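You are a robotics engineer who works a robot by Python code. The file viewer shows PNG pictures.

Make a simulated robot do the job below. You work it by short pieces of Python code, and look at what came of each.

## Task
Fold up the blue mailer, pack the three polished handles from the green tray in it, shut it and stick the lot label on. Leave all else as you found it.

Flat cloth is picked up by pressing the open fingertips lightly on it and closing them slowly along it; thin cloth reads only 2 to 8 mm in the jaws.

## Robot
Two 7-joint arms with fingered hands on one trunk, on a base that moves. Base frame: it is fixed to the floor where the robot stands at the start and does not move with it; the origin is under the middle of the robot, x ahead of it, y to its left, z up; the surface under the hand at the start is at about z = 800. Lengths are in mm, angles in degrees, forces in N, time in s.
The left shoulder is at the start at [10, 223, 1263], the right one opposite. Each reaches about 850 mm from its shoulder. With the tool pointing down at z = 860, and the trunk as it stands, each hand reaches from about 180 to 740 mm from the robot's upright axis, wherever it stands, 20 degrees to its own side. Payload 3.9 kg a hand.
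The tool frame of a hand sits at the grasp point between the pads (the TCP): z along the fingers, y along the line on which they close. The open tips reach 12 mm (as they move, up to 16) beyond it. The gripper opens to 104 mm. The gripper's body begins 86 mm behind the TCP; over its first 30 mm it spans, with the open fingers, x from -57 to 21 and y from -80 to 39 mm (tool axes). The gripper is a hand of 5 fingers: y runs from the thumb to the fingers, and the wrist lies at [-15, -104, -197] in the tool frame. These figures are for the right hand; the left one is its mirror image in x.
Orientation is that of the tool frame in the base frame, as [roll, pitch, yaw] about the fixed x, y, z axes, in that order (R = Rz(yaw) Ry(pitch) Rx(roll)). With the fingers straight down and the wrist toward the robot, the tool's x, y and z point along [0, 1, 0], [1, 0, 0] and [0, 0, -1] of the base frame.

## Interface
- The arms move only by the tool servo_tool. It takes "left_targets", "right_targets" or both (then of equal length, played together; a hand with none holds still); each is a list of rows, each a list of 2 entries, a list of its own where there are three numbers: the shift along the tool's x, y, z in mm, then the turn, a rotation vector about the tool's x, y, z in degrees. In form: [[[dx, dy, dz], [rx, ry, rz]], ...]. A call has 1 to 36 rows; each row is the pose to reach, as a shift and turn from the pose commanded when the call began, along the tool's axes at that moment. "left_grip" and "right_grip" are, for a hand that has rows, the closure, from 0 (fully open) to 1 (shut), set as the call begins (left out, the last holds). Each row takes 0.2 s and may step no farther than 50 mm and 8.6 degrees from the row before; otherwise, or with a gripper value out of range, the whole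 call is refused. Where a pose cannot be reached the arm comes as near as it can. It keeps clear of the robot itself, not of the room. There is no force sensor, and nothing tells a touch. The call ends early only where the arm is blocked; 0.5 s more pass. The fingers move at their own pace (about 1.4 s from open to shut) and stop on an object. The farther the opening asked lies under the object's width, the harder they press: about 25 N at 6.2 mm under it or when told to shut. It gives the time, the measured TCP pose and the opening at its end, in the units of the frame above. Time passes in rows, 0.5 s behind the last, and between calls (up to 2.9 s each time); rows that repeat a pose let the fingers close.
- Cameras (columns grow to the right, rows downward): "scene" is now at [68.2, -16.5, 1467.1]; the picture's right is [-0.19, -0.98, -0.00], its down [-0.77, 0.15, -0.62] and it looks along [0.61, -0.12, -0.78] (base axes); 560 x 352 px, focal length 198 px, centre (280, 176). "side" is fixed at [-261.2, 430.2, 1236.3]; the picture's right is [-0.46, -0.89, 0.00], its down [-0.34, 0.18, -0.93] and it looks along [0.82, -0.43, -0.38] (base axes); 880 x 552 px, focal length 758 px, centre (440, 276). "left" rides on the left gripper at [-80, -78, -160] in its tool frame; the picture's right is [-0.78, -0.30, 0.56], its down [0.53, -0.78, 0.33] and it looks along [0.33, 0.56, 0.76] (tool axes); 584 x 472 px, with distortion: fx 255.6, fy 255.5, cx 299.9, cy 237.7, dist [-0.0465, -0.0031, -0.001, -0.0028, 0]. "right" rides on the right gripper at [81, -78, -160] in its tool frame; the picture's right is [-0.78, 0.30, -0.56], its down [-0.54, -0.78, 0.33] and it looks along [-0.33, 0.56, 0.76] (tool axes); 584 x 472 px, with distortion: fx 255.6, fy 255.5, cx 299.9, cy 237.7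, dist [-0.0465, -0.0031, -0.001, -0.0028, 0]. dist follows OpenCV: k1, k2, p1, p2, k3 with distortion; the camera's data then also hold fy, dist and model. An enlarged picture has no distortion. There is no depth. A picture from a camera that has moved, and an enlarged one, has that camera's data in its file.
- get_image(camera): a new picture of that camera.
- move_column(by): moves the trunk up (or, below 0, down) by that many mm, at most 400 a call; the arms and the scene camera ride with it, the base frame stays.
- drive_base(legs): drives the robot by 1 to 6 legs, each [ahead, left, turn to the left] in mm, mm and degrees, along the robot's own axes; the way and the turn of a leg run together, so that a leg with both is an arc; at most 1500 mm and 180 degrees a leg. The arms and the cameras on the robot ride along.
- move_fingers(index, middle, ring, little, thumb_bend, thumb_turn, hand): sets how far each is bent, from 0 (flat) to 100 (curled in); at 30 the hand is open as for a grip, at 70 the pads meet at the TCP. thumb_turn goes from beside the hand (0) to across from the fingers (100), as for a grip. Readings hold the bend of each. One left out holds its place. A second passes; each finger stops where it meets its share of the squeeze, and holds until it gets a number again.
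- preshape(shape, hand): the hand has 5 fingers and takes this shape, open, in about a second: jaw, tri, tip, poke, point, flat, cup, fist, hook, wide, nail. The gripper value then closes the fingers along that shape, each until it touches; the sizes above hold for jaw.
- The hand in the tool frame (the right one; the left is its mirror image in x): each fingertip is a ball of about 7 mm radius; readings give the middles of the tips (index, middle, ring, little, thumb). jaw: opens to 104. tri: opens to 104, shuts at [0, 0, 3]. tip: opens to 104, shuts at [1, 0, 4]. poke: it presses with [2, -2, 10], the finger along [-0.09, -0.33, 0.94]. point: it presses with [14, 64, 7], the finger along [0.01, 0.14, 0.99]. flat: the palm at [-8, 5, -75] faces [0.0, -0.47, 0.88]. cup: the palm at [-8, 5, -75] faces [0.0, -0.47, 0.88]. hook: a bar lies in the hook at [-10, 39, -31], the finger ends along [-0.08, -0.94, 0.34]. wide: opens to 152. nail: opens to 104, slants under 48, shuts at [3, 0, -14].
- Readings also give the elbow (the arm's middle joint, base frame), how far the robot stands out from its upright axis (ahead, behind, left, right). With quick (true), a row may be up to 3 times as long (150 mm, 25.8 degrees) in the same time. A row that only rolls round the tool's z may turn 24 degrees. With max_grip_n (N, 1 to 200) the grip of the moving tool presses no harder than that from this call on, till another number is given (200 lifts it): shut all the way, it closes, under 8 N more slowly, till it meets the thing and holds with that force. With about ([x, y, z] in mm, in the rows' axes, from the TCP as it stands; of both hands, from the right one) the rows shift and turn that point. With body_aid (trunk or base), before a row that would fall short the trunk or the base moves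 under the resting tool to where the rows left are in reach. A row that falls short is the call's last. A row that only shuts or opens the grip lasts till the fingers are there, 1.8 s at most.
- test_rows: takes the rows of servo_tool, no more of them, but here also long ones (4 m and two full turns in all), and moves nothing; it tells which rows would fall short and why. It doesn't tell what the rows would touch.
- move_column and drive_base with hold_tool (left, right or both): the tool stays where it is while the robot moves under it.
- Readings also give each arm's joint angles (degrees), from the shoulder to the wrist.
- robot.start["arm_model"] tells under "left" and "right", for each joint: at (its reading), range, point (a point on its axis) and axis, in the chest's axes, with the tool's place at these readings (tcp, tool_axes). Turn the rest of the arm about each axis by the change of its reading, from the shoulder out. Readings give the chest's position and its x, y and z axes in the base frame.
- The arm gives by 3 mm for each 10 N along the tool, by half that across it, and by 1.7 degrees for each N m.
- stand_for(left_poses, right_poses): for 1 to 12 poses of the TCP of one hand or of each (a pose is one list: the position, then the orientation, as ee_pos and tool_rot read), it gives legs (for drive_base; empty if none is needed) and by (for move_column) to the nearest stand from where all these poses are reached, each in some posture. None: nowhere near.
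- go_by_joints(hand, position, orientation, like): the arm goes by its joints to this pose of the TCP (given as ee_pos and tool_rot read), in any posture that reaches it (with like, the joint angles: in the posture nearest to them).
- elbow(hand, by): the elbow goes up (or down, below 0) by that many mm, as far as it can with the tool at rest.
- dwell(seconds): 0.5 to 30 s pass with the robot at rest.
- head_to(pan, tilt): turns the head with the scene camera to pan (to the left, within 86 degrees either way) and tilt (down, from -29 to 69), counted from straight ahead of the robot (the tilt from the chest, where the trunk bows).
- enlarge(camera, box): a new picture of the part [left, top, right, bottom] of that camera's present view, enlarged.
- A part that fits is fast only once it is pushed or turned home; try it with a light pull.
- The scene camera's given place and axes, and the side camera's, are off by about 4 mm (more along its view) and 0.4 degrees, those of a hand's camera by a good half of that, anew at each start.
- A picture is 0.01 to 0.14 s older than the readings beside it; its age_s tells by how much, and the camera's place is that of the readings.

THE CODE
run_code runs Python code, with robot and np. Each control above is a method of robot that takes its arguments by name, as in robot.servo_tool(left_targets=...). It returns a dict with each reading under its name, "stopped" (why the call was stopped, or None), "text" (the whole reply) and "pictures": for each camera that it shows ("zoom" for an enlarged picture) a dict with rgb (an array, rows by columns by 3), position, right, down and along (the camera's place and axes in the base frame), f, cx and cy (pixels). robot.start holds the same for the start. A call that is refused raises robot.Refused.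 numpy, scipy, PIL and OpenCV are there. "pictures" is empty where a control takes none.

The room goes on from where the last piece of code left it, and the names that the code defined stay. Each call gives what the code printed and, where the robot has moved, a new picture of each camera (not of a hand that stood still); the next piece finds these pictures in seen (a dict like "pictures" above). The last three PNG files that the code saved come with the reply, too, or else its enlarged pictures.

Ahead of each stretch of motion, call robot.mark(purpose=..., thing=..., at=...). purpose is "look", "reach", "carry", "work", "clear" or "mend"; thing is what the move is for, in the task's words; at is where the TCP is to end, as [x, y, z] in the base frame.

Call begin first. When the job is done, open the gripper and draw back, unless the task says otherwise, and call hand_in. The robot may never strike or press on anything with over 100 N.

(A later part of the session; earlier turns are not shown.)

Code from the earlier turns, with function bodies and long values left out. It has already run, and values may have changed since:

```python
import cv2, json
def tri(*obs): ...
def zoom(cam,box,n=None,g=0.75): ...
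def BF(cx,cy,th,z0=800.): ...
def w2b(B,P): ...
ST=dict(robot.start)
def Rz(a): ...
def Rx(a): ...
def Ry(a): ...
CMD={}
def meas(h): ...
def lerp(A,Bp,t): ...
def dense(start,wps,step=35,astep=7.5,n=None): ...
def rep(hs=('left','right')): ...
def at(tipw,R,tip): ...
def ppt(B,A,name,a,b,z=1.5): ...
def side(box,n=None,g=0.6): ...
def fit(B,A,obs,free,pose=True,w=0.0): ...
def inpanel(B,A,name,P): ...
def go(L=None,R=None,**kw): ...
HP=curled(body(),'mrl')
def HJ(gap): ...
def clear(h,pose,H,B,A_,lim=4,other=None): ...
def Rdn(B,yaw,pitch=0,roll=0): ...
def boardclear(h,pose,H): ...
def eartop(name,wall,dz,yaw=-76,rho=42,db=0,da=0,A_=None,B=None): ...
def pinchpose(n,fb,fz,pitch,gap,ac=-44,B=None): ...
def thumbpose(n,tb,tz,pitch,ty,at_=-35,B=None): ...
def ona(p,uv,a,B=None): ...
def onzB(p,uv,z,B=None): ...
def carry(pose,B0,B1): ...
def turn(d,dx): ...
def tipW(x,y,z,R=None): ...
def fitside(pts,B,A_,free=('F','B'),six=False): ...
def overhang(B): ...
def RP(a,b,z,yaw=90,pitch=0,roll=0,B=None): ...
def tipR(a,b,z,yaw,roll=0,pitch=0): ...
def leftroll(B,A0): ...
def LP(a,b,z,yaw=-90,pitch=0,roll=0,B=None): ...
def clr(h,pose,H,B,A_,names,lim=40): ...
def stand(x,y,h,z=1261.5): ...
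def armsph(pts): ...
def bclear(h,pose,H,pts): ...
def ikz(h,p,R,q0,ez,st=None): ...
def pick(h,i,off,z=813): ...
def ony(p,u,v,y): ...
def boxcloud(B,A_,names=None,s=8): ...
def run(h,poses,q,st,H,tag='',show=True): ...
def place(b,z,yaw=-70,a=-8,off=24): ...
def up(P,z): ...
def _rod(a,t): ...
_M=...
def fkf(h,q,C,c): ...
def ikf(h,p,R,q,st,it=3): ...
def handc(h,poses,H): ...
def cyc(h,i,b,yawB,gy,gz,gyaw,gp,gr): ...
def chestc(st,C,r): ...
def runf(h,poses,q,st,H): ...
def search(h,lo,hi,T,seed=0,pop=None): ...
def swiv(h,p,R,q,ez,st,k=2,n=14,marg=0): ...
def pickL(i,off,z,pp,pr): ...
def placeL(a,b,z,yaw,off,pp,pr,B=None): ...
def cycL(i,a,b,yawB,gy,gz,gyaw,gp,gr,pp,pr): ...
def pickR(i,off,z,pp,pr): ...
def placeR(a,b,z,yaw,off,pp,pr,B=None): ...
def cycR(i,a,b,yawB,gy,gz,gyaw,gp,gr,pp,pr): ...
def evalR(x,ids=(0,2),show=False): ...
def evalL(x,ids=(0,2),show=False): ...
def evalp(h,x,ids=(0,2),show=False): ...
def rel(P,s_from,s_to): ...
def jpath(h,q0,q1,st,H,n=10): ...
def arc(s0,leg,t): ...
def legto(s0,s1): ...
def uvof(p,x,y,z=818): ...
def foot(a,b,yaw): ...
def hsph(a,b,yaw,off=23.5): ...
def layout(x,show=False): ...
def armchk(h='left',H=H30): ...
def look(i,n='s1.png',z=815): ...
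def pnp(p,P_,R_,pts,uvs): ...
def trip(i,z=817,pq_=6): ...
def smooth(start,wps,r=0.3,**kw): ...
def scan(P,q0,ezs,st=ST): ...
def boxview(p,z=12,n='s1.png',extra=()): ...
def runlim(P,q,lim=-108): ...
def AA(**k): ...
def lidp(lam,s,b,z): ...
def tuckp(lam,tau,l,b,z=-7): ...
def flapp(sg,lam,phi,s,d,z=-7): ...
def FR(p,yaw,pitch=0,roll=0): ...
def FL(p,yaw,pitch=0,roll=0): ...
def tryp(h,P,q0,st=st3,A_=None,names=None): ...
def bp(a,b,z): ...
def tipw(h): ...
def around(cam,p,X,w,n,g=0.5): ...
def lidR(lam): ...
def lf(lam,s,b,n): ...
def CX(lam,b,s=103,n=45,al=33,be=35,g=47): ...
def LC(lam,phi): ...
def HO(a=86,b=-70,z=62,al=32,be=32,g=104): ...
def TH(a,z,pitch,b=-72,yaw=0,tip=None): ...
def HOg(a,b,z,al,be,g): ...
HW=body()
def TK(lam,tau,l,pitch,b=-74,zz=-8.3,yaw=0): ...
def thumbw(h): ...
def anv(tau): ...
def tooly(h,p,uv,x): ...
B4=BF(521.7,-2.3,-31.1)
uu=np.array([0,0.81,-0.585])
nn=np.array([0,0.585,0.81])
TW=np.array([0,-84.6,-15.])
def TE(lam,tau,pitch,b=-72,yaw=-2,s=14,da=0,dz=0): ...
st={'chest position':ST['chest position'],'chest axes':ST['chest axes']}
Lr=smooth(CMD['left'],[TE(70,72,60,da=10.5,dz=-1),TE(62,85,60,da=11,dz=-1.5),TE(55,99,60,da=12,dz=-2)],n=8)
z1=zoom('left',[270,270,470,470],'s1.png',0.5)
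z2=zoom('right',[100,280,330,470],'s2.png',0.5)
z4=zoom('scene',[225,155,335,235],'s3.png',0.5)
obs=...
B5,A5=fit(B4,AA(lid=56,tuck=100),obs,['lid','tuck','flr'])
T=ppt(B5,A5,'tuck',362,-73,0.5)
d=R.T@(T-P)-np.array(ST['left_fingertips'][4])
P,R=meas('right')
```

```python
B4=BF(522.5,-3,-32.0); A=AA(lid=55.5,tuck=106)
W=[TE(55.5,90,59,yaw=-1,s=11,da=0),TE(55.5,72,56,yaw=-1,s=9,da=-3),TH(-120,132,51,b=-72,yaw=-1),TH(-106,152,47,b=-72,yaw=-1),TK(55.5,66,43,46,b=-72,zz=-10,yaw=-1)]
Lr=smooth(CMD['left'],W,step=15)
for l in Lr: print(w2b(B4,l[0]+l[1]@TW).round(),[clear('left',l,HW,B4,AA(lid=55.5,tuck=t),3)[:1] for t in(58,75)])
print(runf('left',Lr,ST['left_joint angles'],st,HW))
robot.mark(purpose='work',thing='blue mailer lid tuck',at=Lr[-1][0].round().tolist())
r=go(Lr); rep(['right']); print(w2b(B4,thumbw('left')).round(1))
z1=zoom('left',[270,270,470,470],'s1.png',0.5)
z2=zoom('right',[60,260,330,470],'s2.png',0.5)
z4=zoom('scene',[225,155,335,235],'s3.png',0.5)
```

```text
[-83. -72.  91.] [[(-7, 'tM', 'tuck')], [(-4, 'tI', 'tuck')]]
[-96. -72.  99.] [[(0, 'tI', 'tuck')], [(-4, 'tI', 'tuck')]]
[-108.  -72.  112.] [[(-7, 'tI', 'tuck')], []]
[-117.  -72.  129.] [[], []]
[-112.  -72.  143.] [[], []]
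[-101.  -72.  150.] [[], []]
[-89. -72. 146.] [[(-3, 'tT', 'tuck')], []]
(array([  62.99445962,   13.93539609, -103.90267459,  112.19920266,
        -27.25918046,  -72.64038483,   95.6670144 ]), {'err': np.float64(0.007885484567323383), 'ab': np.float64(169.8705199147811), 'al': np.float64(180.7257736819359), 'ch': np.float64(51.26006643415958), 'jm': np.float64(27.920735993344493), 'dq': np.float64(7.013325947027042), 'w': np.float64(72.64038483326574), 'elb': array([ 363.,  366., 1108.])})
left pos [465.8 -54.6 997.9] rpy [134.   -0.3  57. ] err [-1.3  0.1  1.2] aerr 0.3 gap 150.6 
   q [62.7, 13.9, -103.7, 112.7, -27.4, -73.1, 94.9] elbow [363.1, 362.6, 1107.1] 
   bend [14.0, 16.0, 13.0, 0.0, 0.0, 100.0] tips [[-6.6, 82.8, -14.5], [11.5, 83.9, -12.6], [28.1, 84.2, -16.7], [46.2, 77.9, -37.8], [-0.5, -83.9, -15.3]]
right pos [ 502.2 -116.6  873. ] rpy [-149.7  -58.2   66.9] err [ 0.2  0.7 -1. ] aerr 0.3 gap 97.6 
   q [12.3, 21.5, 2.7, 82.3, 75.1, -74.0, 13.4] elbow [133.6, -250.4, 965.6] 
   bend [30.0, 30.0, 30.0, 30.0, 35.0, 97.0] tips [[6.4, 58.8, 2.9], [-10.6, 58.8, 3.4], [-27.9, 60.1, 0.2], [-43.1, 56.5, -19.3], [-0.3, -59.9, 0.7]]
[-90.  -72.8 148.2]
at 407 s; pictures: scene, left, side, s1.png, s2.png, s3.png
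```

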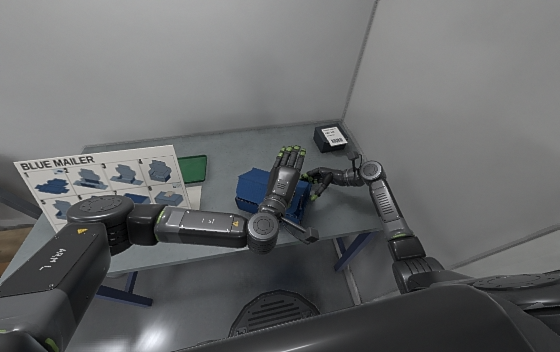

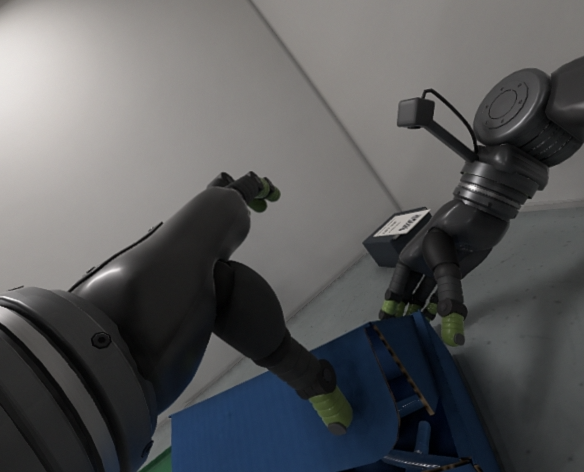

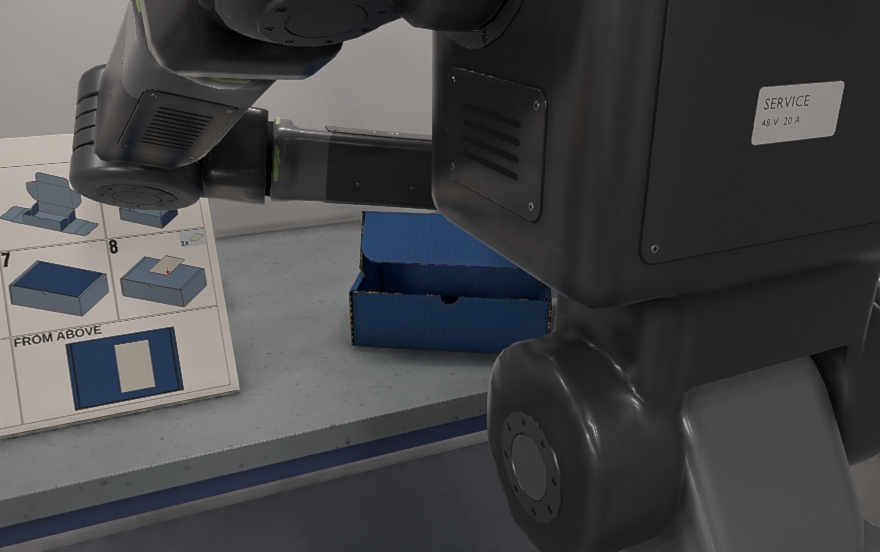

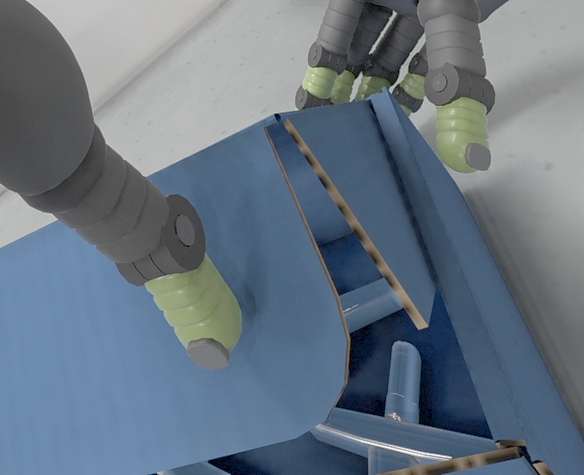

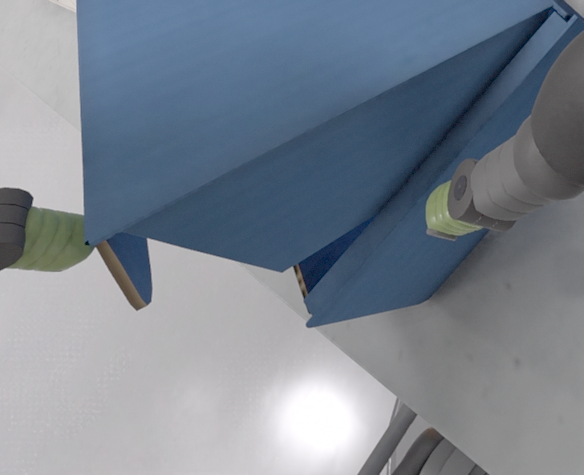

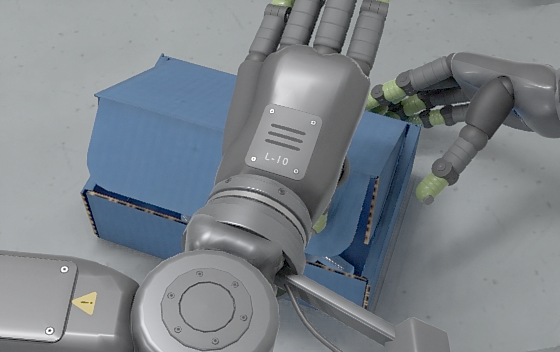

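```python
obs=[(z1,'F',(-148,-114.5,1.5),(521,457)),(z1,'tuck',(362,-82,0),(298,438)),(z1,'tuck',(356,-96,0),(344,386)),(z1,'tuck',(297,-102,0),(265,128)),(z1,'flr',(269,-168.5,1.5),(421,326)),
(z2,'lid',(297,-107,0),(86,243)),(z2,'flr',(269,-168.5,0),(282,272)),(z2,'Sr',(-77.5,-189,0),(310,327)),
(z4,'Sl',(77.5,189,0),(163,55)),(z4,'Sl',(-77.5,189,0),(82,190)),(z4,'Sr',(-77.5,-189,0),(370,288)),(z4,'Sr',(77.5,-189,0),(420,124)),(z4,'lid',(297,107,0),(95,97)),(z4,'tuck',(362,82,0),(106,187)),(z4,'base',(-77.5,118,0),(97,238))]
B5,A5=fit(B4,AA(lid=56,tuck=70),obs,['lid','tuck','flr'])
print('thumb in tuck',(inpanel(B5,A5,'tuck',thumbw('left'))-[297,0,0]).round(1),w2b(B5,thumbw('left')).round(1))
P,R=meas('right'); print([w2b(B5,P+R@np.array(t)).round(1) for t in ST['right_fingertips']])
```

```text
B [5.185e+02 5.000e-01] -33.56 {'F': 90.5, 'B': 89.9, 'eBr': 90.0, 'lid': 53.9, 'flr': 89.6, 'eFr': 90.0, 'Sr': 90.0, 'Ir': 180.0, 'Dr': 0.0, 'eBl': 88.9, 'eFl': 88.7, 'tuck': 81.9, 'fll': 89.0, 'Sl': 90.0, 'Il': 180.0, 'Dl': 0.0} res mm [-4.7, -0.0, 0.6, -0.8, -0.9, 0.9, -3.2, -0.0, -2.6, 0.3, 1.6, 1.7, 2.9, 2.2, 1.2, 5.3, -1.6, -1.3, -2.0, 1.5, 0.9, -1.6, 1.9, 1.9, 0.9, -3.2, 0.6, 1.9, 0.2, 0.2]
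thumb in tuck [ 36.9 -76.  -16.4] [-82.8 -76.  148.2]
[array([ 94. , -67.5,  61.5]), array([ 95.4, -76. ,  46.8]), array([100. , -86.2,  33.2]), array([ 111. , -108.5,   30.1]), array([   4.5, -141. ,   88.4])]
at 407 s; pictures: none, as the robot has not moved
```

```python
B4=BF(518.8,0.2,-33.4); A=AA(lid=54,tuck=82)
def sh(P,da=0,db=0,dz=0): return P[0]+B4['R']@np.array([da,db,dz],float),P[1]
Rr=dense(CMD['right'],[sh(CMD['right'],da=-9.5,db=-3)],n=2)
Lr=dense(CMD['left'],[TK(54,82,39,47,b=-73,zz=-8,yaw=0.5)],n=2)
Lr+=smooth(Lr[-1],[sh(TK(55,92,38,49,b=-73,zz=-7.5),da=3),sh(TK(58,102,37,51,b=-73,zz=-7.5),da=4.5),sh(TK(61,108,36.5,53,b=-73,zz=-7.5),da=5)],n=6)
for l in Lr: print(w2b(B4,l[0]+l[1]@TW).round())
print(clear('right',Rr[-1],HJ(104),B4,AA(lid=60,tuck=105),6))
robot.mark(purpose='work',thing='blue mailer lid tuck',at=Lr[-1][0].round().tolist())
r=go(Lr,Rr); print(w2b(B4,thumbw('left')).round(1))
z1=zoom('left',[270,270,470,470],'s1.png',0.5)
z2=zoom('right',[60,260,330,470],'s2.png',0.5)
z4=zoom('scene',[225,155,335,235],'s3.png',0.5)
```

```text
[-80. -74. 143.]
[-78. -73. 141.]
[-75. -73. 137.]
[-72. -73. 133.]
[-69. -73. 127.]
[-67. -73. 122.]
[-66. -73. 117.]
[-65. -73. 112.]
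[(-2, 'iT', 'B'), (-1, 'mT', 'B'), (4, 'rT', 'B')]
left pos [473.2 -59.1 971. ] rpy [127.4  -0.3  56.7] err [-3.5  0.4  0.3] aerr 0.5 gap 150.6 
   q [58.5, 13.4, -106.7, 105.4, -41.1, -70.6, 102.6] elbow [347.8, 366.8, 1083.8] 
   bend [14.0, 16.0, 13.0, 0.0, 0.0, 100.0] tips [[-6.6, 82.8, -14.5], [11.5, 83.9, -12.6], [28.1, 84.2, -16.7], [46.2, 77.9, -37.8], [0.2, -83.9, -16.2]]
right pos [ 492.4 -114.4  873.6] rpy [-150.1  -58.1   67.2] err [-0.1  0.1 -0.4] aerr 0.1 gap 95.5 
   q [10.4, 21.6, 3.2, 84.8, 75.1, -73.8, 14.3] elbow [124.2, -249.1, 963.2] 
   bend [29.0, 30.0, 30.0, 30.0, 35.0, 97.0] tips [[6.2, 60.1, 2.7], [-11.2, 58.3, 2.7], [-27.9, 60.1, 0.2], [-43.1, 56.5, -19.3], [-0.3, -59.9, 0.7]]
[-69.3 -74.2 114.2]
at 410 s; pictures: scene, right, left, side, s1.png, s2.png, s3.png
```

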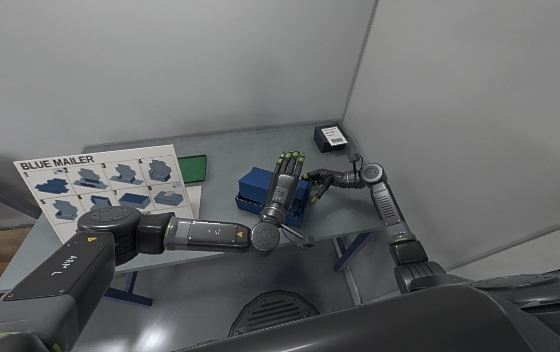

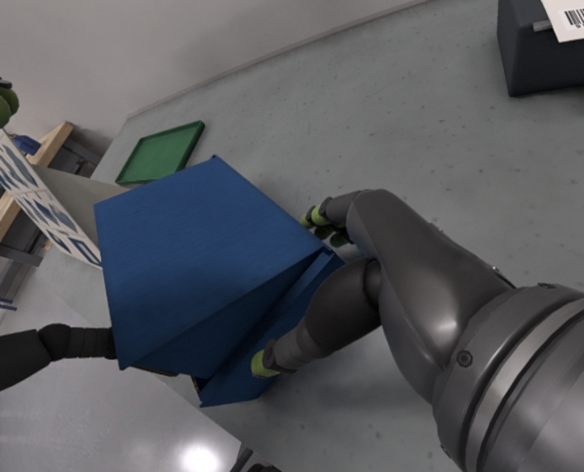

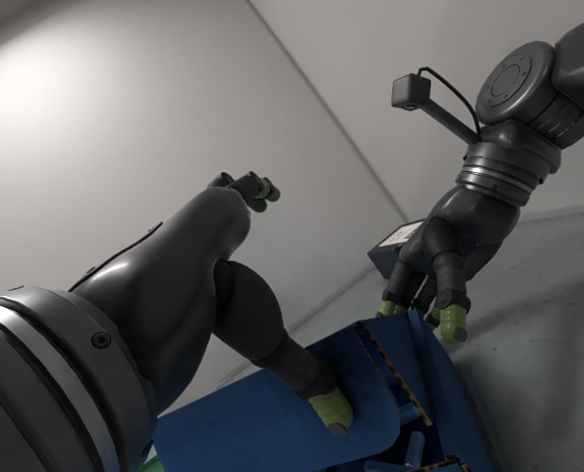

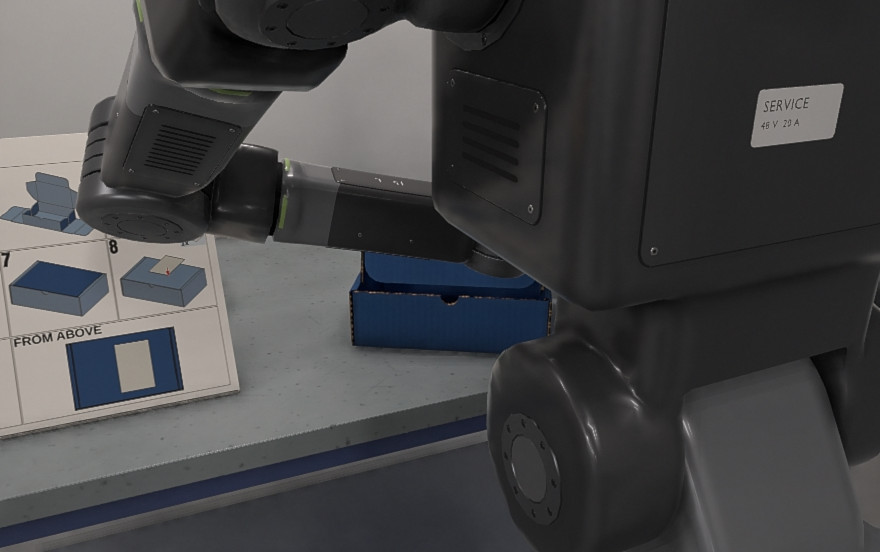

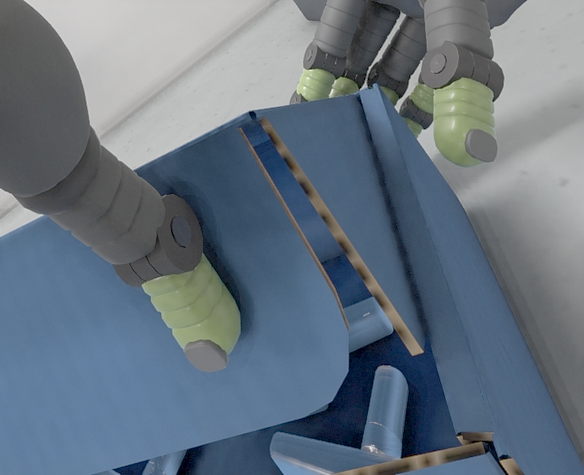

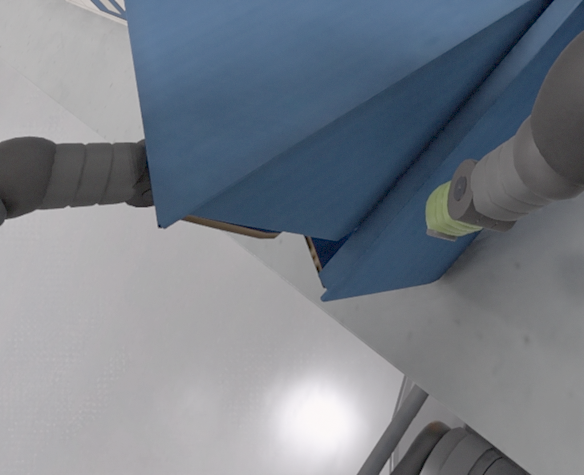

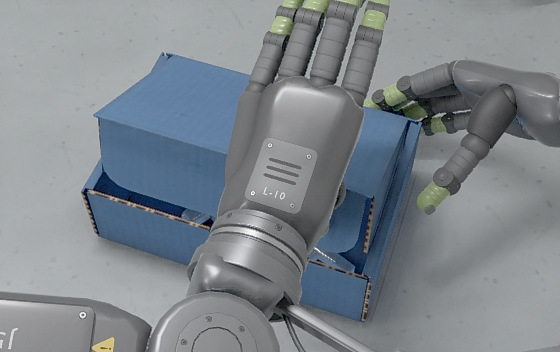

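```python
obs=[(z1,'F',(-148,-114.5,1.5),(485,447)),(z1,'tuck',(362,-82,0),(300,417)),(z1,'tuck',(356,-96,0),(346,377)),(z1,'tuck',(297,-102,0),(239,129)),(z1,'flr',(269,-168.5,1.5),(416,353)),
(z2,'lid',(297,-107,0),(160,227)),(z2,'flr',(269,-168.5,0),(339,241)),(z2,'Sr',(-77.5,-189,0),(323,301)),(z2,'tuck',(356,-96,0),(274,237)),(z2,'F',(-148,-114.5,1.5),(325,285)),
(z4,'Sl',(77.5,189,0),(164,53)),(z4,'Sl',(-77.5,189,0),(82,191)),(z4,'Sr',(-77.5,-189,0),(370,281)),(z4,'Sr',(77.5,-189,0),(421,121)),(z4,'lid',(297,107,0),(94,115)),(z4,'tuck',(362,82,0),(123,187)),(z4,'base',(-77.5,118,0),(97,237))]
B5,A5=fit(B4,AA(lid=61,tuck=105),obs,['lid','tuck','flr'])
print('thumb in tuck',(inpanel(B5,A5,'tuck',thumbw('left'))-[297,0,0]).round(1),w2b(B5,thumbw('left')).round(1),'tip',w2b(B5,ppt(B5,A5,'tuck',362,-70,0)).round(1))
z3=side([345,240,565,365],'s3.png',0.5)
```

```text
B [ 5.205e+02 -4.000e-01] -33.18 {'F': 90.5, 'B': 89.9, 'eBr': 90.0, 'lid': 61.0, 'flr': 88.9, 'eFr': 90.0, 'Sr': 90.0, 'Ir': 180.0, 'Dr': 0.0, 'eBl': 88.9, 'eFl': 88.7, 'tuck': 103.7, 'fll': 89.0, 'Sl': 90.0, 'Il': 180.0, 'Dl': 0.0} res mm [-4.9, -2.3, 1.3, 0.9, -0.8, 0.2, -2.7, -0.1, -1.6, -0.9, -2.2, 0.3, -1.0, 1.9, 1.3, 1.5, 2.9, 0.5, -1.8, 1.7, -2.5, -1.5, -1.0, -1.1, 2.3, 0.5, 1.4, 1.3, 0.4, -1.2, 1.6, 3.5, 1.2, -0.7]
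thumb in tuck [ 35.4 -74.4  -6.4] [-71.3 -74.4 114.2] tip [-73. -70.  84.]
at 412 s; pictures: s3.png
```

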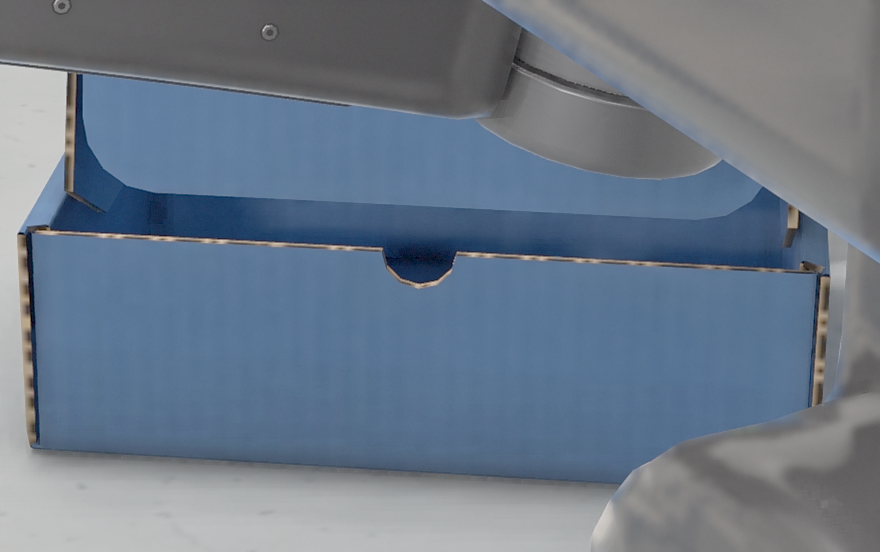

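```python
B4=BF(520.3,-0.4,-33.2); A=AA(lid=61,tuck=103.7)
t0=tuckp(61,103.7,35.4,-74,-6.4); C0=CMD['left']
def step(lam,tau,pitch,da=1.0):
    R=Rdn(B4,0,pitch); c=C0[0]+C0[1]@TW+(tuckp(lam,tau,35.4,-74,-6.4)-t0)+B4['R']@[da,0,0]
    return at(c,R,TW)
W=[step(62.5,108,55),step(66,107,58),step(71.5,102.5,60,da=0.5)]
for lam,tau in((62.5,108),(66,107),(71.5,102.5)): print('tip',w2b(B4,tuckp(lam,tau,65,-74,0)).round(1),'thumb',w2b(B4,tuckp(lam,tau,35.4,-74,-6.4)).round(1))
Lr=smooth(CMD['left'],W,n=6)
robot.mark(purpose='work',thing='blue mailer lid tuck',at=Lr[-1][0].round().tolist())
r=go(Lr); print(w2b(B4,thumbw('left')).round(1))
z1=zoom('left',[270,270,470,470],'s1.png',0.5)
z2=zoom('right',[60,260,330,470],'s2.png',0.5)
z4=zoom('scene',[225,155,335,235],'s3.png',0.5)
```

```text
tip [-68.4 -74.   79. ] thumb [-69.8 -74.  109.2]
tip [-69.6 -74.   70.3] thumb [-72.3 -74.  100.4]
tip [-73.7 -74.   56.8] thumb [-76.9 -74.   86.9]
left pos [461.6 -51.8 950.6] rpy [ 1.205e+02 -1.000e-01  5.660e+01] err [-4.6  0.5  0. ] aerr 0.5 gap 150.3 
   q [54.1, 13.5, -110.4, 101.1, -54.6, -73.0, 110.0] elbow [337.5, 364.8, 1063.0] 
   bend [14.0, 16.0, 13.0, 0.0, 0.0, 100.0] tips [[-6.6, 82.8, -14.5], [11.5, 83.9, -12.6], [28.1, 84.2, -16.7], [46.2, 77.9, -37.8], [0.3, -83.2, -15.1]]
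[-76.2 -74.5  86.6]
at 414 s; pictures: scene, left, side, s1.png, s2.png, s3.png
```

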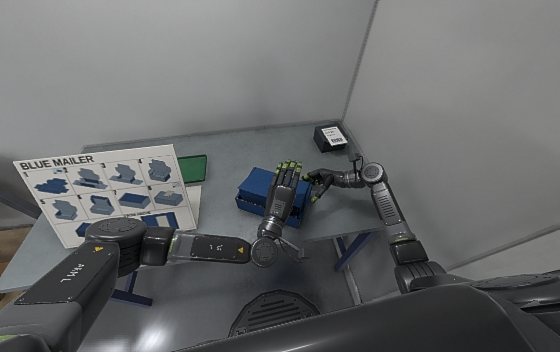

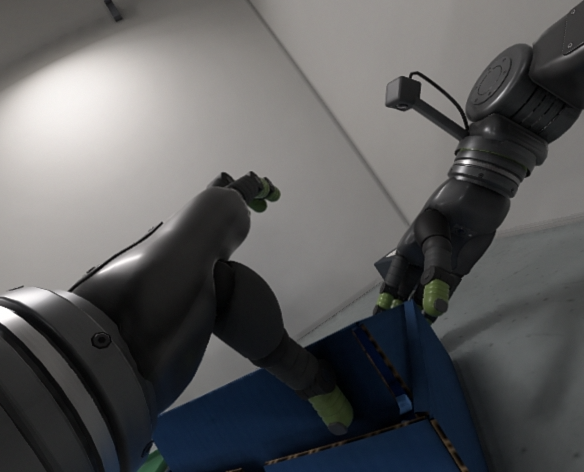

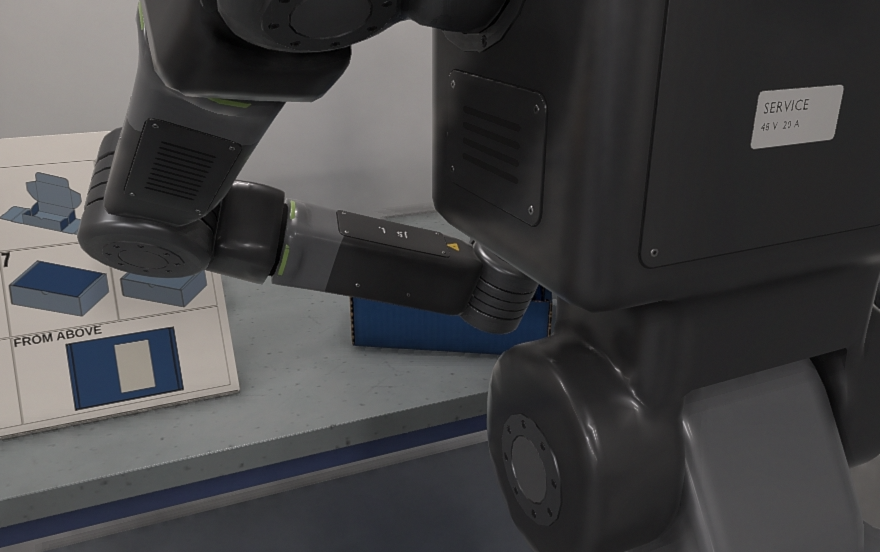

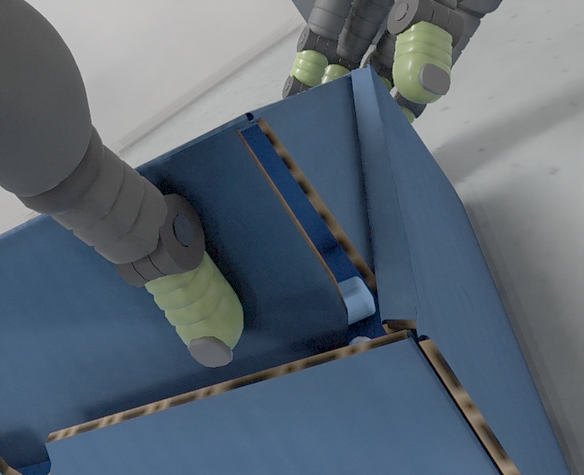

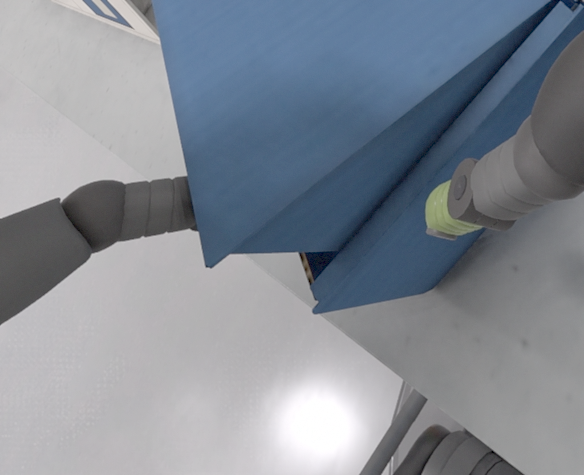

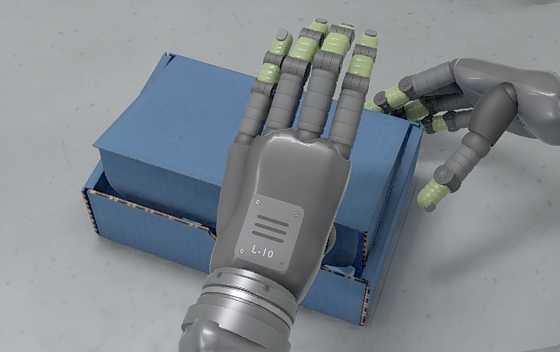

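```python
W=[TH(-93,90,57,b=-72),TH(-92,136,47,b=-60),TH(-66,152,37,b=-44),TH(-49,140,31,b=-36)]
L1=smooth(CMD['left'],W,step=18,astep=6)
def onlid(lam,pitch,s=135,b=-35,zz=-7): return at(lidp(lam,s,b,zz),Rdn(B4,0,pitch),TW)
L2=dense(L1[-1],[onlid(70,29),onlid(78,27),onlid(85,26),onlid(91,25,zz=-5.5)],n=6)
Lr=L1+L2
for l in L1: print(w2b(B4,l[0]+l[1]@TW).round(),clear('left',l,HW,B4,AA(lid=69,tuck=102),3,other=('right',CMD['right'],HJ(104)))[:2])
print(w2b(B4,Lr[-1][0]+Lr[-1][1]@TW).round(),clear('left',Lr[-1],HW,B4,AA(lid=90,tuck=90),3,other=('right',CMD['right'],HJ(104))))
print(runf('left',Lr,ST['left_joint angles'],st,HW))
robot.mark(purpose='work',thing='blue mailer lid',at=Lr[-1][0].round().tolist())
r=go(Lr); print(w2b(B4,thumbw('left')).round(1))
z1=zoom('left',[270,270,470,470],'s1.png',0.5)
z2=zoom('right',[60,260,330,470],'s2.png',0.5)
z3=side([345,240,565,365],'s3.png',0.5)
```

```text
[-90. -71.  94.] []
[-93. -66. 114.] []
[-89. -60. 132.] []
[-80. -53. 143.] []
[-69. -46. 148.] []
[-58. -40. 146.] []
[-49. -36. 140.] []
[-58. -35.  79.] [(-4, 'tT', 'lid')]
(array([  66.1108598 ,   12.43014597, -103.57024671,   95.24175913,
         -2.11978839,  -55.4325775 ,   89.66251654]), {'err': np.float64(0.01616525335306757), 'ab': np.float64(158.23407380410868), 'al': np.float64(102.56931618182651), 'ch': np.float64(77.13523391417003), 'jm': np.float64(31.914087650208003), 'dq': np.float64(9.63694083358481), 'w': np.float64(55.432577499079436), 'elb': array([ 372.,  357., 1124.])})
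left pos [520.2 -41.9 900.8] rpy [155.4  -0.2  56.7] err [-1.4  1.2 -0.6] aerr 0.5 gap 150.5 
   q [66.7, 12.7, -104.0, 96.1, -1.6, -56.0, 89.6] elbow [375.4, 360.0, 1126.2] 
   bend [14.0, 16.0, 13.0, 0.0, 0.0, 100.0] tips [[-6.6, 82.8, -14.5], [11.5, 83.9, -12.6], [28.1, 84.2, -16.7], [46.2, 77.9, -37.8], [0.3, -83.2, -15.1]]
[-59.3 -34.3  79.9]
at 418 s; pictures: scene, left, side, s1.png, s2.png, s3.png
```

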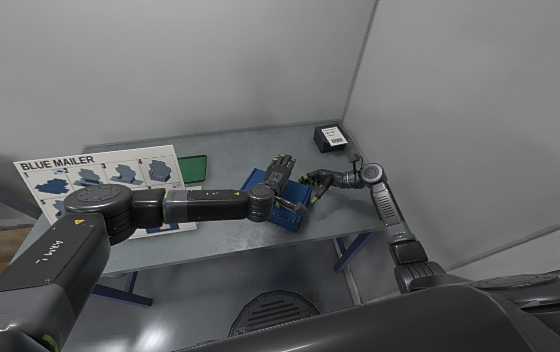

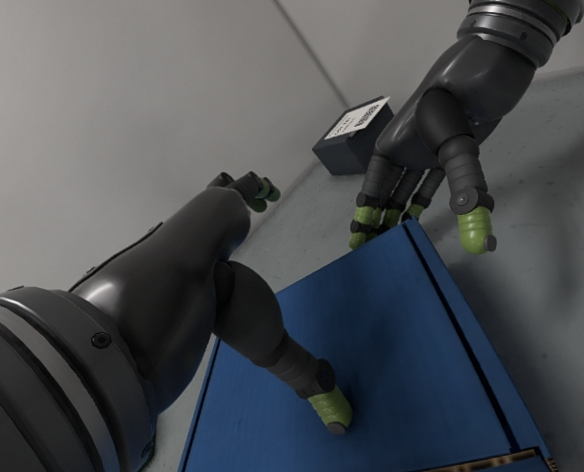

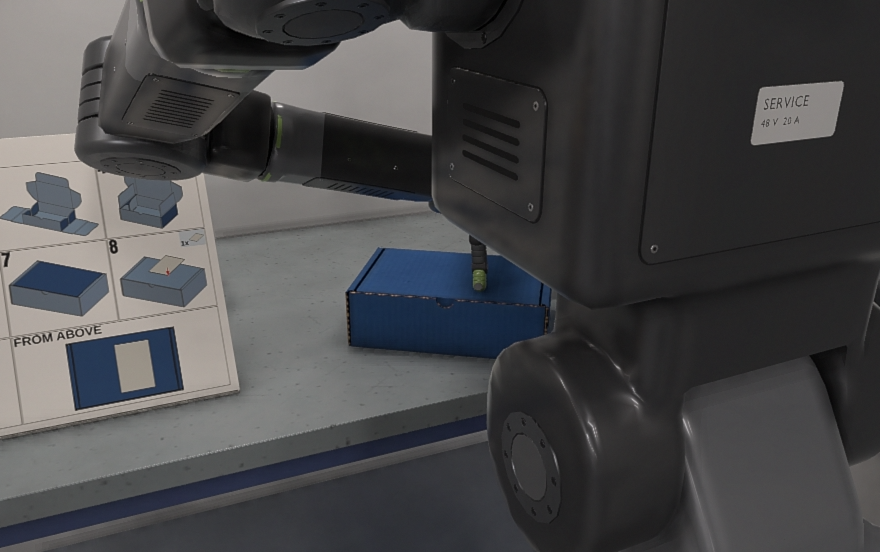

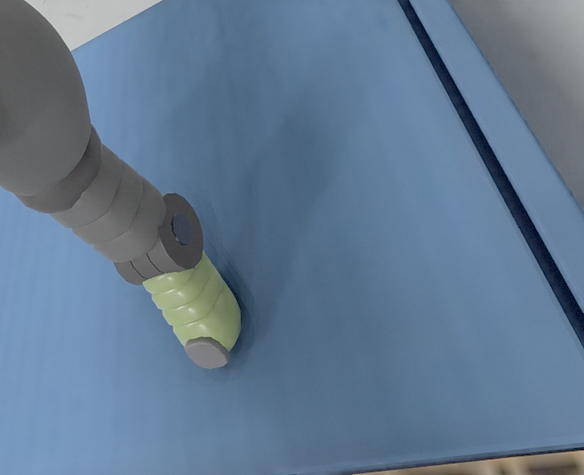

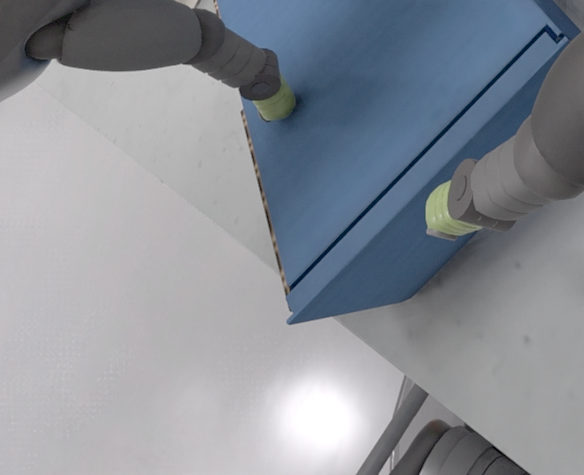

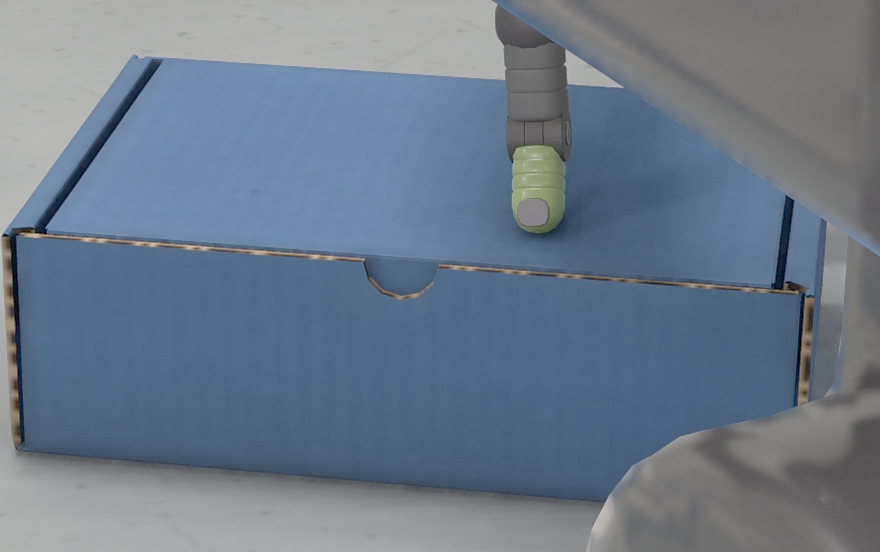

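```python
d1=zoom('left',[300,85,410,185],'s1.png',0.6)
d2=zoom('scene',[300,110,366,162],'s2.png',0.7)
d3=side([40,215,240,425],'s3.png',0.7)
```

```text
at 421 s; pictures: s1.png, s2.png, s3.png
```

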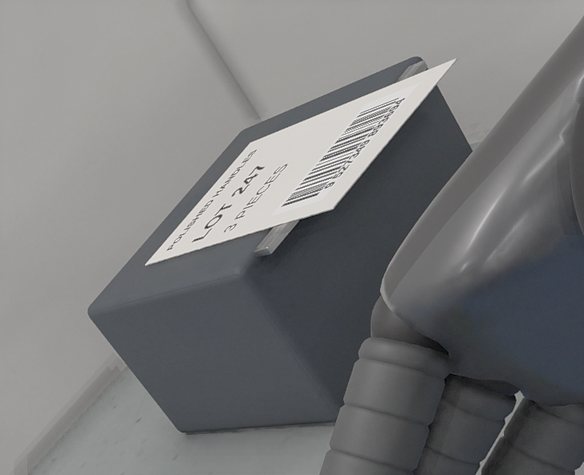

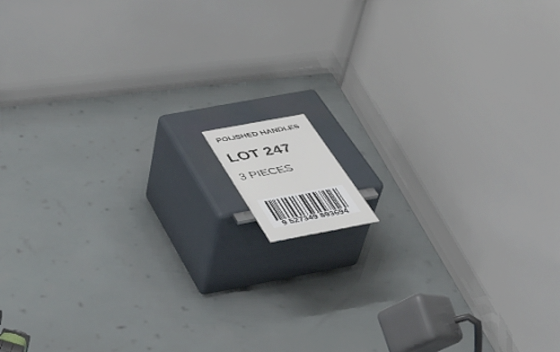

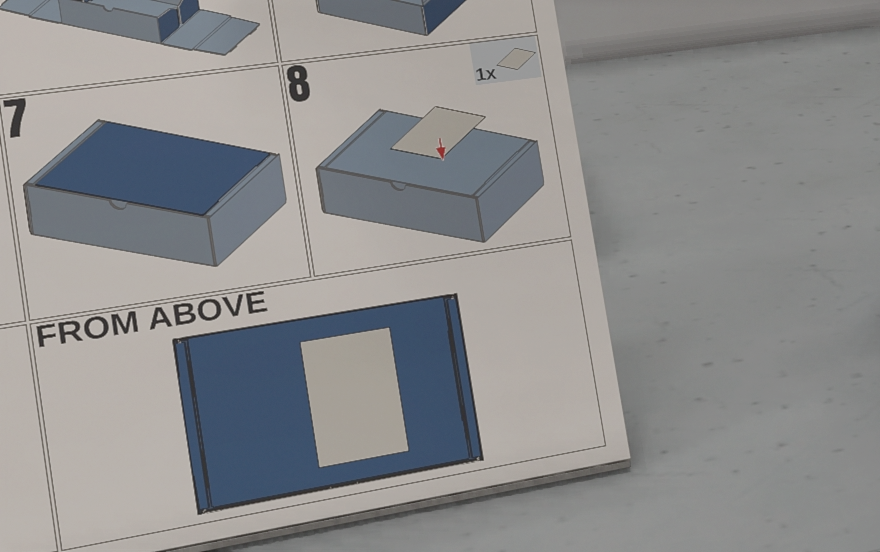

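```python
Hh=cv2.getPerspectiveTransform(np.float32([(172,339),(457,293),(483,460),(198,515)]),np.float32([(78.7,119.2),(78.7,-119.2),(-78.7,-119.2),(-78.7,119.2)]))
lab=cv2.perspectiveTransform(np.float32([[(300,342),(389,327),(409,451),(320,468)]]),Hh)[0]; print(lab.round(1),lab.mean(0))
cl=[(146,264),(251,139),(457,58),(333,209)]; cs=[(202,131),(304,113),(379,221),(271,242)]
for a_,b_ in zip(cl,cs): print(tri((d1,*a_),(d2,*b_)))
e1=zoom('left',[322,108,372,150],'s1.png',0.9)
e2=zoom('right',[480,0,584,110],'s2.png',0.7)
```

```text
[[ 57.5  18. ]
 [ 57.7 -57.1]
 [-57.8 -57.9]
 [-57.9  17.3]] [ -0.11919022 -19.93106   ]
(array([ 801.3, -289.8,  876.9]), [1.3, 1.3])
(array([ 800. , -364.4,  879.1]), [1.5, 1.5])
(array([ 686.8, -366. ,  877.8]), [0.9, 0.9])
(array([ 686.6, -291.3,  876.5]), [0.7, 0.7])
at 423 s; pictures: s1.png, s2.png
```

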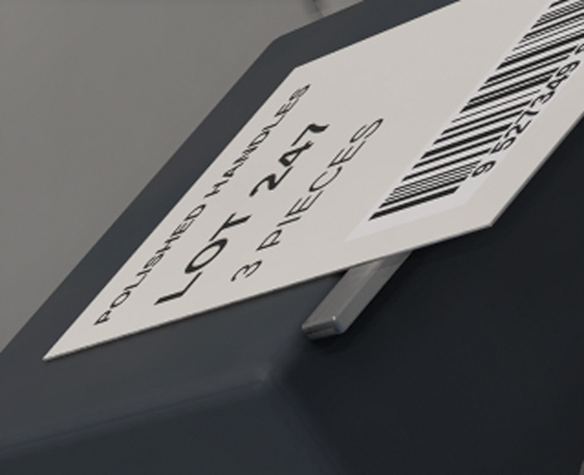

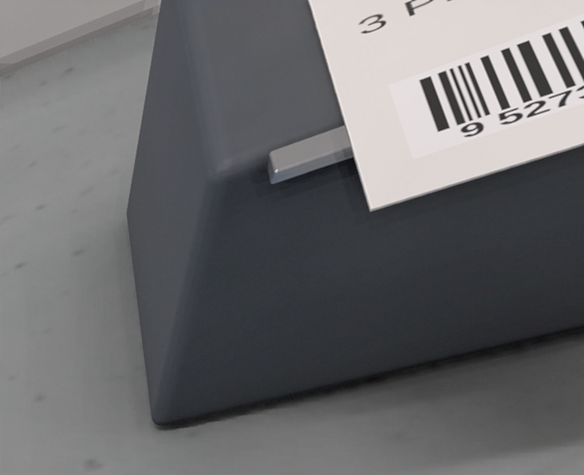

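```python
z4=zoom('scene',[225,155,335,235],'s1.png',0.5)
obs=[(z3,'base',(-77.5,118,0),(17,450)),(z3,'F',(-148,114.5,1.5),(20,235)),(z3,'F',(-148,-114.5,1.5),(802,292)),(z3,'F',(-138,0,1.5),(401,297)),(z3,'Sl',(77.5,189,0),(133,57)),
(z2,'Sr',(-77.5,-189,0),(289,323)),(z2,'Sr',(77.5,-189,0),(568,38)),(z2,'F',(-148,-10,1.5),(243,112))]
B5,A5=fit(B4,AA(lid=90,tuck=90),obs,[])
def PU(p,yaw=0,down=0,roll=0):   # palm up: thumb on top
    return np.array(p,float),Rz(yaw)@Ry(down)@Rx(roll)@np.c_[[0,-1,0],[0,0,-1],[1,0,0]]
def PD(p,yaw=0,down=25): return np.array(p,float),Rz(yaw)@Ry(down)@np.c_[[0,1,0],[0,0,1],[1,0,0]]
st={'chest position':ST['chest position'],'chest axes':ST['chest axes']}
q0=ST['right_joint angles']
for name,F,dn in(('up',PU,0),('down',PD,25)):
    pick=F([698,-318,878],0,dn); pre=F([630,-300,900],0,dn)
    mid=(np.array([570,-220,950.]),lerp(CMD['right'],pre,0.5)[1])
    q,d=runf('right',dense(CMD['right'],[mid,pre,pick],step=15,astep=4),q0,st,HP); print(name,'pick',q.round(),{k:np.round(v) for k,v in d.items()})
    for yaw,tcp in((-36,(479,23,900)),(-18,(490,10,900)),(0,(470,20,900)),(15,(480,0,900))):
        pl=F(tcp,yaw,17); lift=F([650,-300,940],0,dn)
        q2,d=runf('right',dense(pick,[lift,up(pl,950),pl],step=15,astep=4),q,st,HP); print('   ',yaw,q2.round(),{k:np.round(v) for k,v in d.items()})
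```

```text
B [511.7   2.3] -37.39 {'F': 90.5, 'B': 89.9, 'eBr': 90.0, 'lid': 90.0, 'flr': 89.0, 'eFr': 90.0, 'Sr': 90.0, 'Ir': 180.0, 'Dr': 0.0, 'eBl': 88.9, 'eFl': 88.7, 'tuck': 90.0, 'fll': 89.0, 'Sl': 90.0, 'Il': 180.0, 'Dl': 0.0} res mm [-0.2, 1.0, -0.7, -0.7, -2.9, -1.0, -1.3, -1.7, -1.9, -0.1, 2.0, 3.8, 3.8, 1.0, -1.7, -1.5]
up pick [ 32.   1.  31.  64.  18. -49. 137.] {'err': np.float64(0.0), 'ab': np.float64(445.0), 'al': np.float64(83.0), 'ch': np.float64(50.0), 'jm': np.float64(19.0), 'dq': np.float64(5.0), 'w': np.float64(49.0), 'elb': array([ 239., -151.,  990.])}
    -36 [-14. -21. -10. 120. -12. -66. 171.] {'err': np.float64(106.0), 'ab': np.float64(317.0), 'al': np.float64(3.0), 'ch': np.float64(-76.0), 'jm': np.float64(1.0), 'dq': np.float64(5.0), 'w': np.float64(52.0), 'elb': array([  6.,  -4., 959.])}
    -18 [ -9. -22. -10. 118. -18. -73. 172.] {'err': np.float64(62.0), 'ab': np.float64(305.0), 'al': np.float64(9.0), 'ch': np.float64(-77.0), 'jm': np.float64(0.0), 'dq': np.float64(5.0), 'w': np.float64(52.0), 'elb': array([ 33.,   3., 959.])}
    0 [-11. -22. -15. 119. -20. -75. 172.] {'err': np.float64(22.0), 'ab': np.float64(300.0), 'al': np.float64(19.0), 'ch': np.float64(-77.0), 'jm': np.float64(0.0), 'dq': np.float64(5.0), 'w': np.float64(52.0), 'elb': array([ 20.,   3., 960.])}
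    15 [ -8. -21.  -9. 120. -12. -79. 160.] {'err': np.float64(0.0), 'ab': np.float64(317.0), 'al': np.float64(27.0), 'ch': np.float64(-77.0), 'jm': np.float64(0.0), 'dq': np.float64(5.0), 'w': np.float64(52.0), 'elb': array([ 39.,  -5., 955.])}
down pick [  33.    8.   36.   36.  121.  -46. -137.] {'err': np.float64(0.0), 'ab': np.float64(483.0), 'al': np.float64(84.0), 'ch': np.float64(79.0), 'jm': np.float64(26.0), 'dq': np.float64(18.0), 'w': np.float64(15.0), 'elb': array([ 240., -193.,  998.])}
    -36 [ -22.  -23.   -2.  101.  147.  -24. -168.] {'err': np.float64(92.0), 'ab': np.float64(310.0), 'al': np.float64(19.0), 'ch': np.float64(-77.0), 'jm': np.float64(0.0), 'dq': np.float64(13.0), 'w': np.float64(14.0), 'elb': array([-36.,   6., 973.])}
    -18 [ -19.  -21.   -0.   98.  143.  -26. -162.] {'err': np.float64(56.0), 'ab': np.float64(313.0), 'al': np.float64(26.0), 'ch': np.float64(-73.0), 'jm': np.float64(2.0), 'dq': np.float64(10.0), 'w': np.float64(17.0), 'elb': array([-23.,  -5., 965.])}
    0 [ -21.  -22.   -1.   94.  149.  -38. -170.] {'err': np.float64(8.0), 'ab': np.float64(300.0), 'al': np.float64(41.0), 'ch': np.float64(-77.0), 'jm': np.float64(1.0), 'dq': np.float64(9.0), 'w': np.float64(27.0), 'elb': array([-31.,   0., 969.])}
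    15 [ -16.  -23.   12.   94.  120.  -47. -138.] {'err': np.float64(0.0), 'ab': np.float64(337.0), 'al': np.float64(49.0), 'ch': np.float64(-77.0), 'jm': np.float64(0.0), 'dq': np.float64(9.0), 'w': np.float64(31.0), 'elb': array([ -3.,  -0., 962.])}
at 425 s; pictures: s1.png
```

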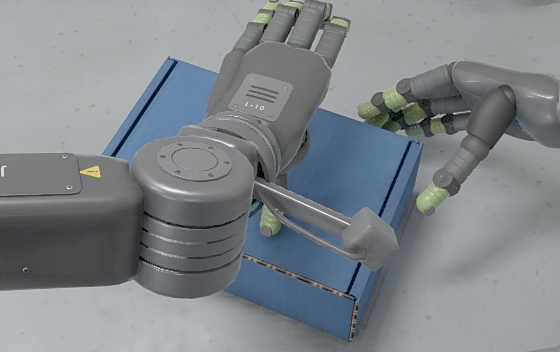

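```python
rng=np.random.default_rng(0)
def wallc(C,r): return ((C[:,1]+420+0.077*(C[:,0]-150))-r).min()
def tablec(C,r):
    dx=np.maximum(0,353+0.077*C[:,1]-C[:,0]); dz=np.maximum(0,C[:,2]-801); return (np.hypot(dx,dz)-r).min()
def postures(h,P,st,n=150,show=6,mj=6):
    lo,hi=_M[h][5]; out=[]
    for _ in range(n):
        q,e,pts=ikf(h,P[0],P[1],rng.uniform(lo,hi),st,25)
        if e>1: continue
        C,r=armsph(pts); jm=np.minimum(q-lo,hi-q).min(); ch=chestc(st,C[7:],r[7:]); 
        if jm<mj or ch<10 or wallc(C,r)<5 or tablec(C,r)<5: continue
        out.append((q,jm,ch,wallc(C,r),tablec(C,r),pts[3]))
    res=[]
    for o in sorted(out,key=lambda o:-min(o[1],o[2]/2)):
        if all(np.abs(o[0]-p[0]).max()>25 for p in res): res.append(o)
    for o in res[:show]: print('    ',o[0].round(),'jm %d ch %d wall %d tab %d'%o[1:5],o[5].round())
    return res
for name,F,dn in(('up',PU,0),('down',PD,25)):
    print(name,'pick'); postures('right',F([698,-318,878],0,dn),st,show=4)
    for yaw,tcp in((-37,(470,20,900)),(-15,(490,0,900)),(0,(500,-20,900))):
        print(name,yaw); postures('right',F(tcp,yaw,18),st,show=4)
```

```text
up pick
     [ 30.   5.  24.  64.  21. -47. 142.] jm 27 ch 91 wall 94 tab 100 [ 229. -169.  985.]
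     [  32.   36.  -33.   64. -143.   29.   12.] jm 20 ch 211 wall 28 tab 100 [ 203. -318. 1040.]
     [  79.   42. -130.   64.  -16.  -15.  -47.] jm 16 ch 259 wall 9 tab 100 [ 291. -344. 1198.]
     [  26.   19.    0.   64. -150.   40.  -17.] jm 14 ch 144 wall 94 tab 100 [ 204. -240.  991.]
up -37
     [  81.    4. -118.   99. -129.   91.  141.] jm 24 ch 137 wall 216 tab 166 [ 376. -144. 1197.]
     [  86.    1. -123.   99.   56.  -86.  -35.] jm 23 ch 137 wall 228 tab 166 [ 380. -129. 1223.]
     [  60.   10.  -95.   99.   30. -106.  -57.] jm 9 ch 137 wall 182 tab 166 [ 332. -175. 1093.]
     [ 20.  -3. -50.  99. 157. 109.  75.] jm 6 ch 29 wall 233 tab 152 [177. -97. 957.]
up -15
     [  77.   18. -115.  110.   35.  -84.  -60.] jm 31 ch 129 wall 136 tab 166 [ 358. -223. 1181.]
     [ 52.  23. -88. 110.  19. -95. -83.] jm 19 ch 123 wall 109 tab 166 [ 295. -244. 1071.]
     [  14.    5.  -44.  110.  -16.  -96. -128.] jm 18 ch 55 wall 199 tab 159 [ 146. -144.  945.]
     [  76.   18. -114.  110. -146.   84.  119.] jm 18 ch 129 wall 134 tab 166 [ 356. -225. 1177.]
up 0
     [  76.   29. -115.  115.   27.  -73.  -76.] jm 28 ch 133 wall 74 tab 166 [ 332. -282. 1182.]
     [  38.   31.  -71.  115.   13.  -85. -110.] jm 28 ch 117 wall 63 tab 166 [ 233. -286. 1036.]
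     [  88.   22. -129.  115. -150.   66.  117.] jm 14 ch 133 wall 109 tab 166 [ 357. -250. 1238.]
     [  67.   32. -104.  115. -156.   77.   96.] jm 8 ch 133 wall 61 tab 166 [ 311. -294. 1144.]
down pick
     [  54.   34. -112.   36.  105.   61.    2.] jm 33 ch 214 wall 48 tab 15 [ 271. -303. 1089.]
     [ 43.  34. -74.  36.  74.  50.   2.] jm 33 ch 205 wall 45 tab 15 [ 241. -304. 1057.]
     [ 36.  31. -47.  36.  48.  44.   7.] jm 33 ch 188 wall 58 tab 15 [ 225. -290. 1033.]
     [ 31.  25. -23.  36.  19.  40.  17.] jm 33 ch 168 wall 62 tab 15 [ 218. -268. 1013.]
down -37
     [ 15.   1. -70.  72.  88. 103. -81.] jm 11 ch 25 wall 225 tab 37 [ 148. -117.  946.]
     [  16.    1.  -71.   72.  -91. -104.   99.] jm 10 ch 28 wall 224 tab 37 [ 153. -119.  947.]
down -15
     [ 13.  17. -68.  87. -94. -81. 107.] jm 33 ch 59 wall 133 tab 36 [ 127. -207.  950.]
     [ 21.  19. -80.  87.  96.  91. -72.] jm 24 ch 77 wall 123 tab 36 [ 167. -221.  967.]
     [  3.  12. -54.  87.  75.  71. -71.] jm 35 ch 34 wall 157 tab 36 [  82. -180.  937.]
     [  31.   20.  -94.   87.  -75. -100.  109.] jm 14 ch 92 wall 122 tab 36 [ 210. -225.  989.]
down 0
     [ 11.  27. -63.  92. -99. -65. 120.] jm 49 ch 99 wall 76 tab 32 [ 112. -264.  968.]
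     [  6.  25. -57.  92.  77.  60. -59.] jm 48 ch 93 wall 86 tab 32 [  92. -252.  959.]
     [ 25.  31. -85.  92.  94.  79. -61.] jm 35 ch 112 wall 60 tab 32 [ 173. -284.  998.]
     [ 29.  31. -89.  92. -83. -83. 120.] jm 32 ch 112 wall 60 tab 32 [ 186. -285. 1005.]
at 425 s; pictures: none, as the robot has not moved
```

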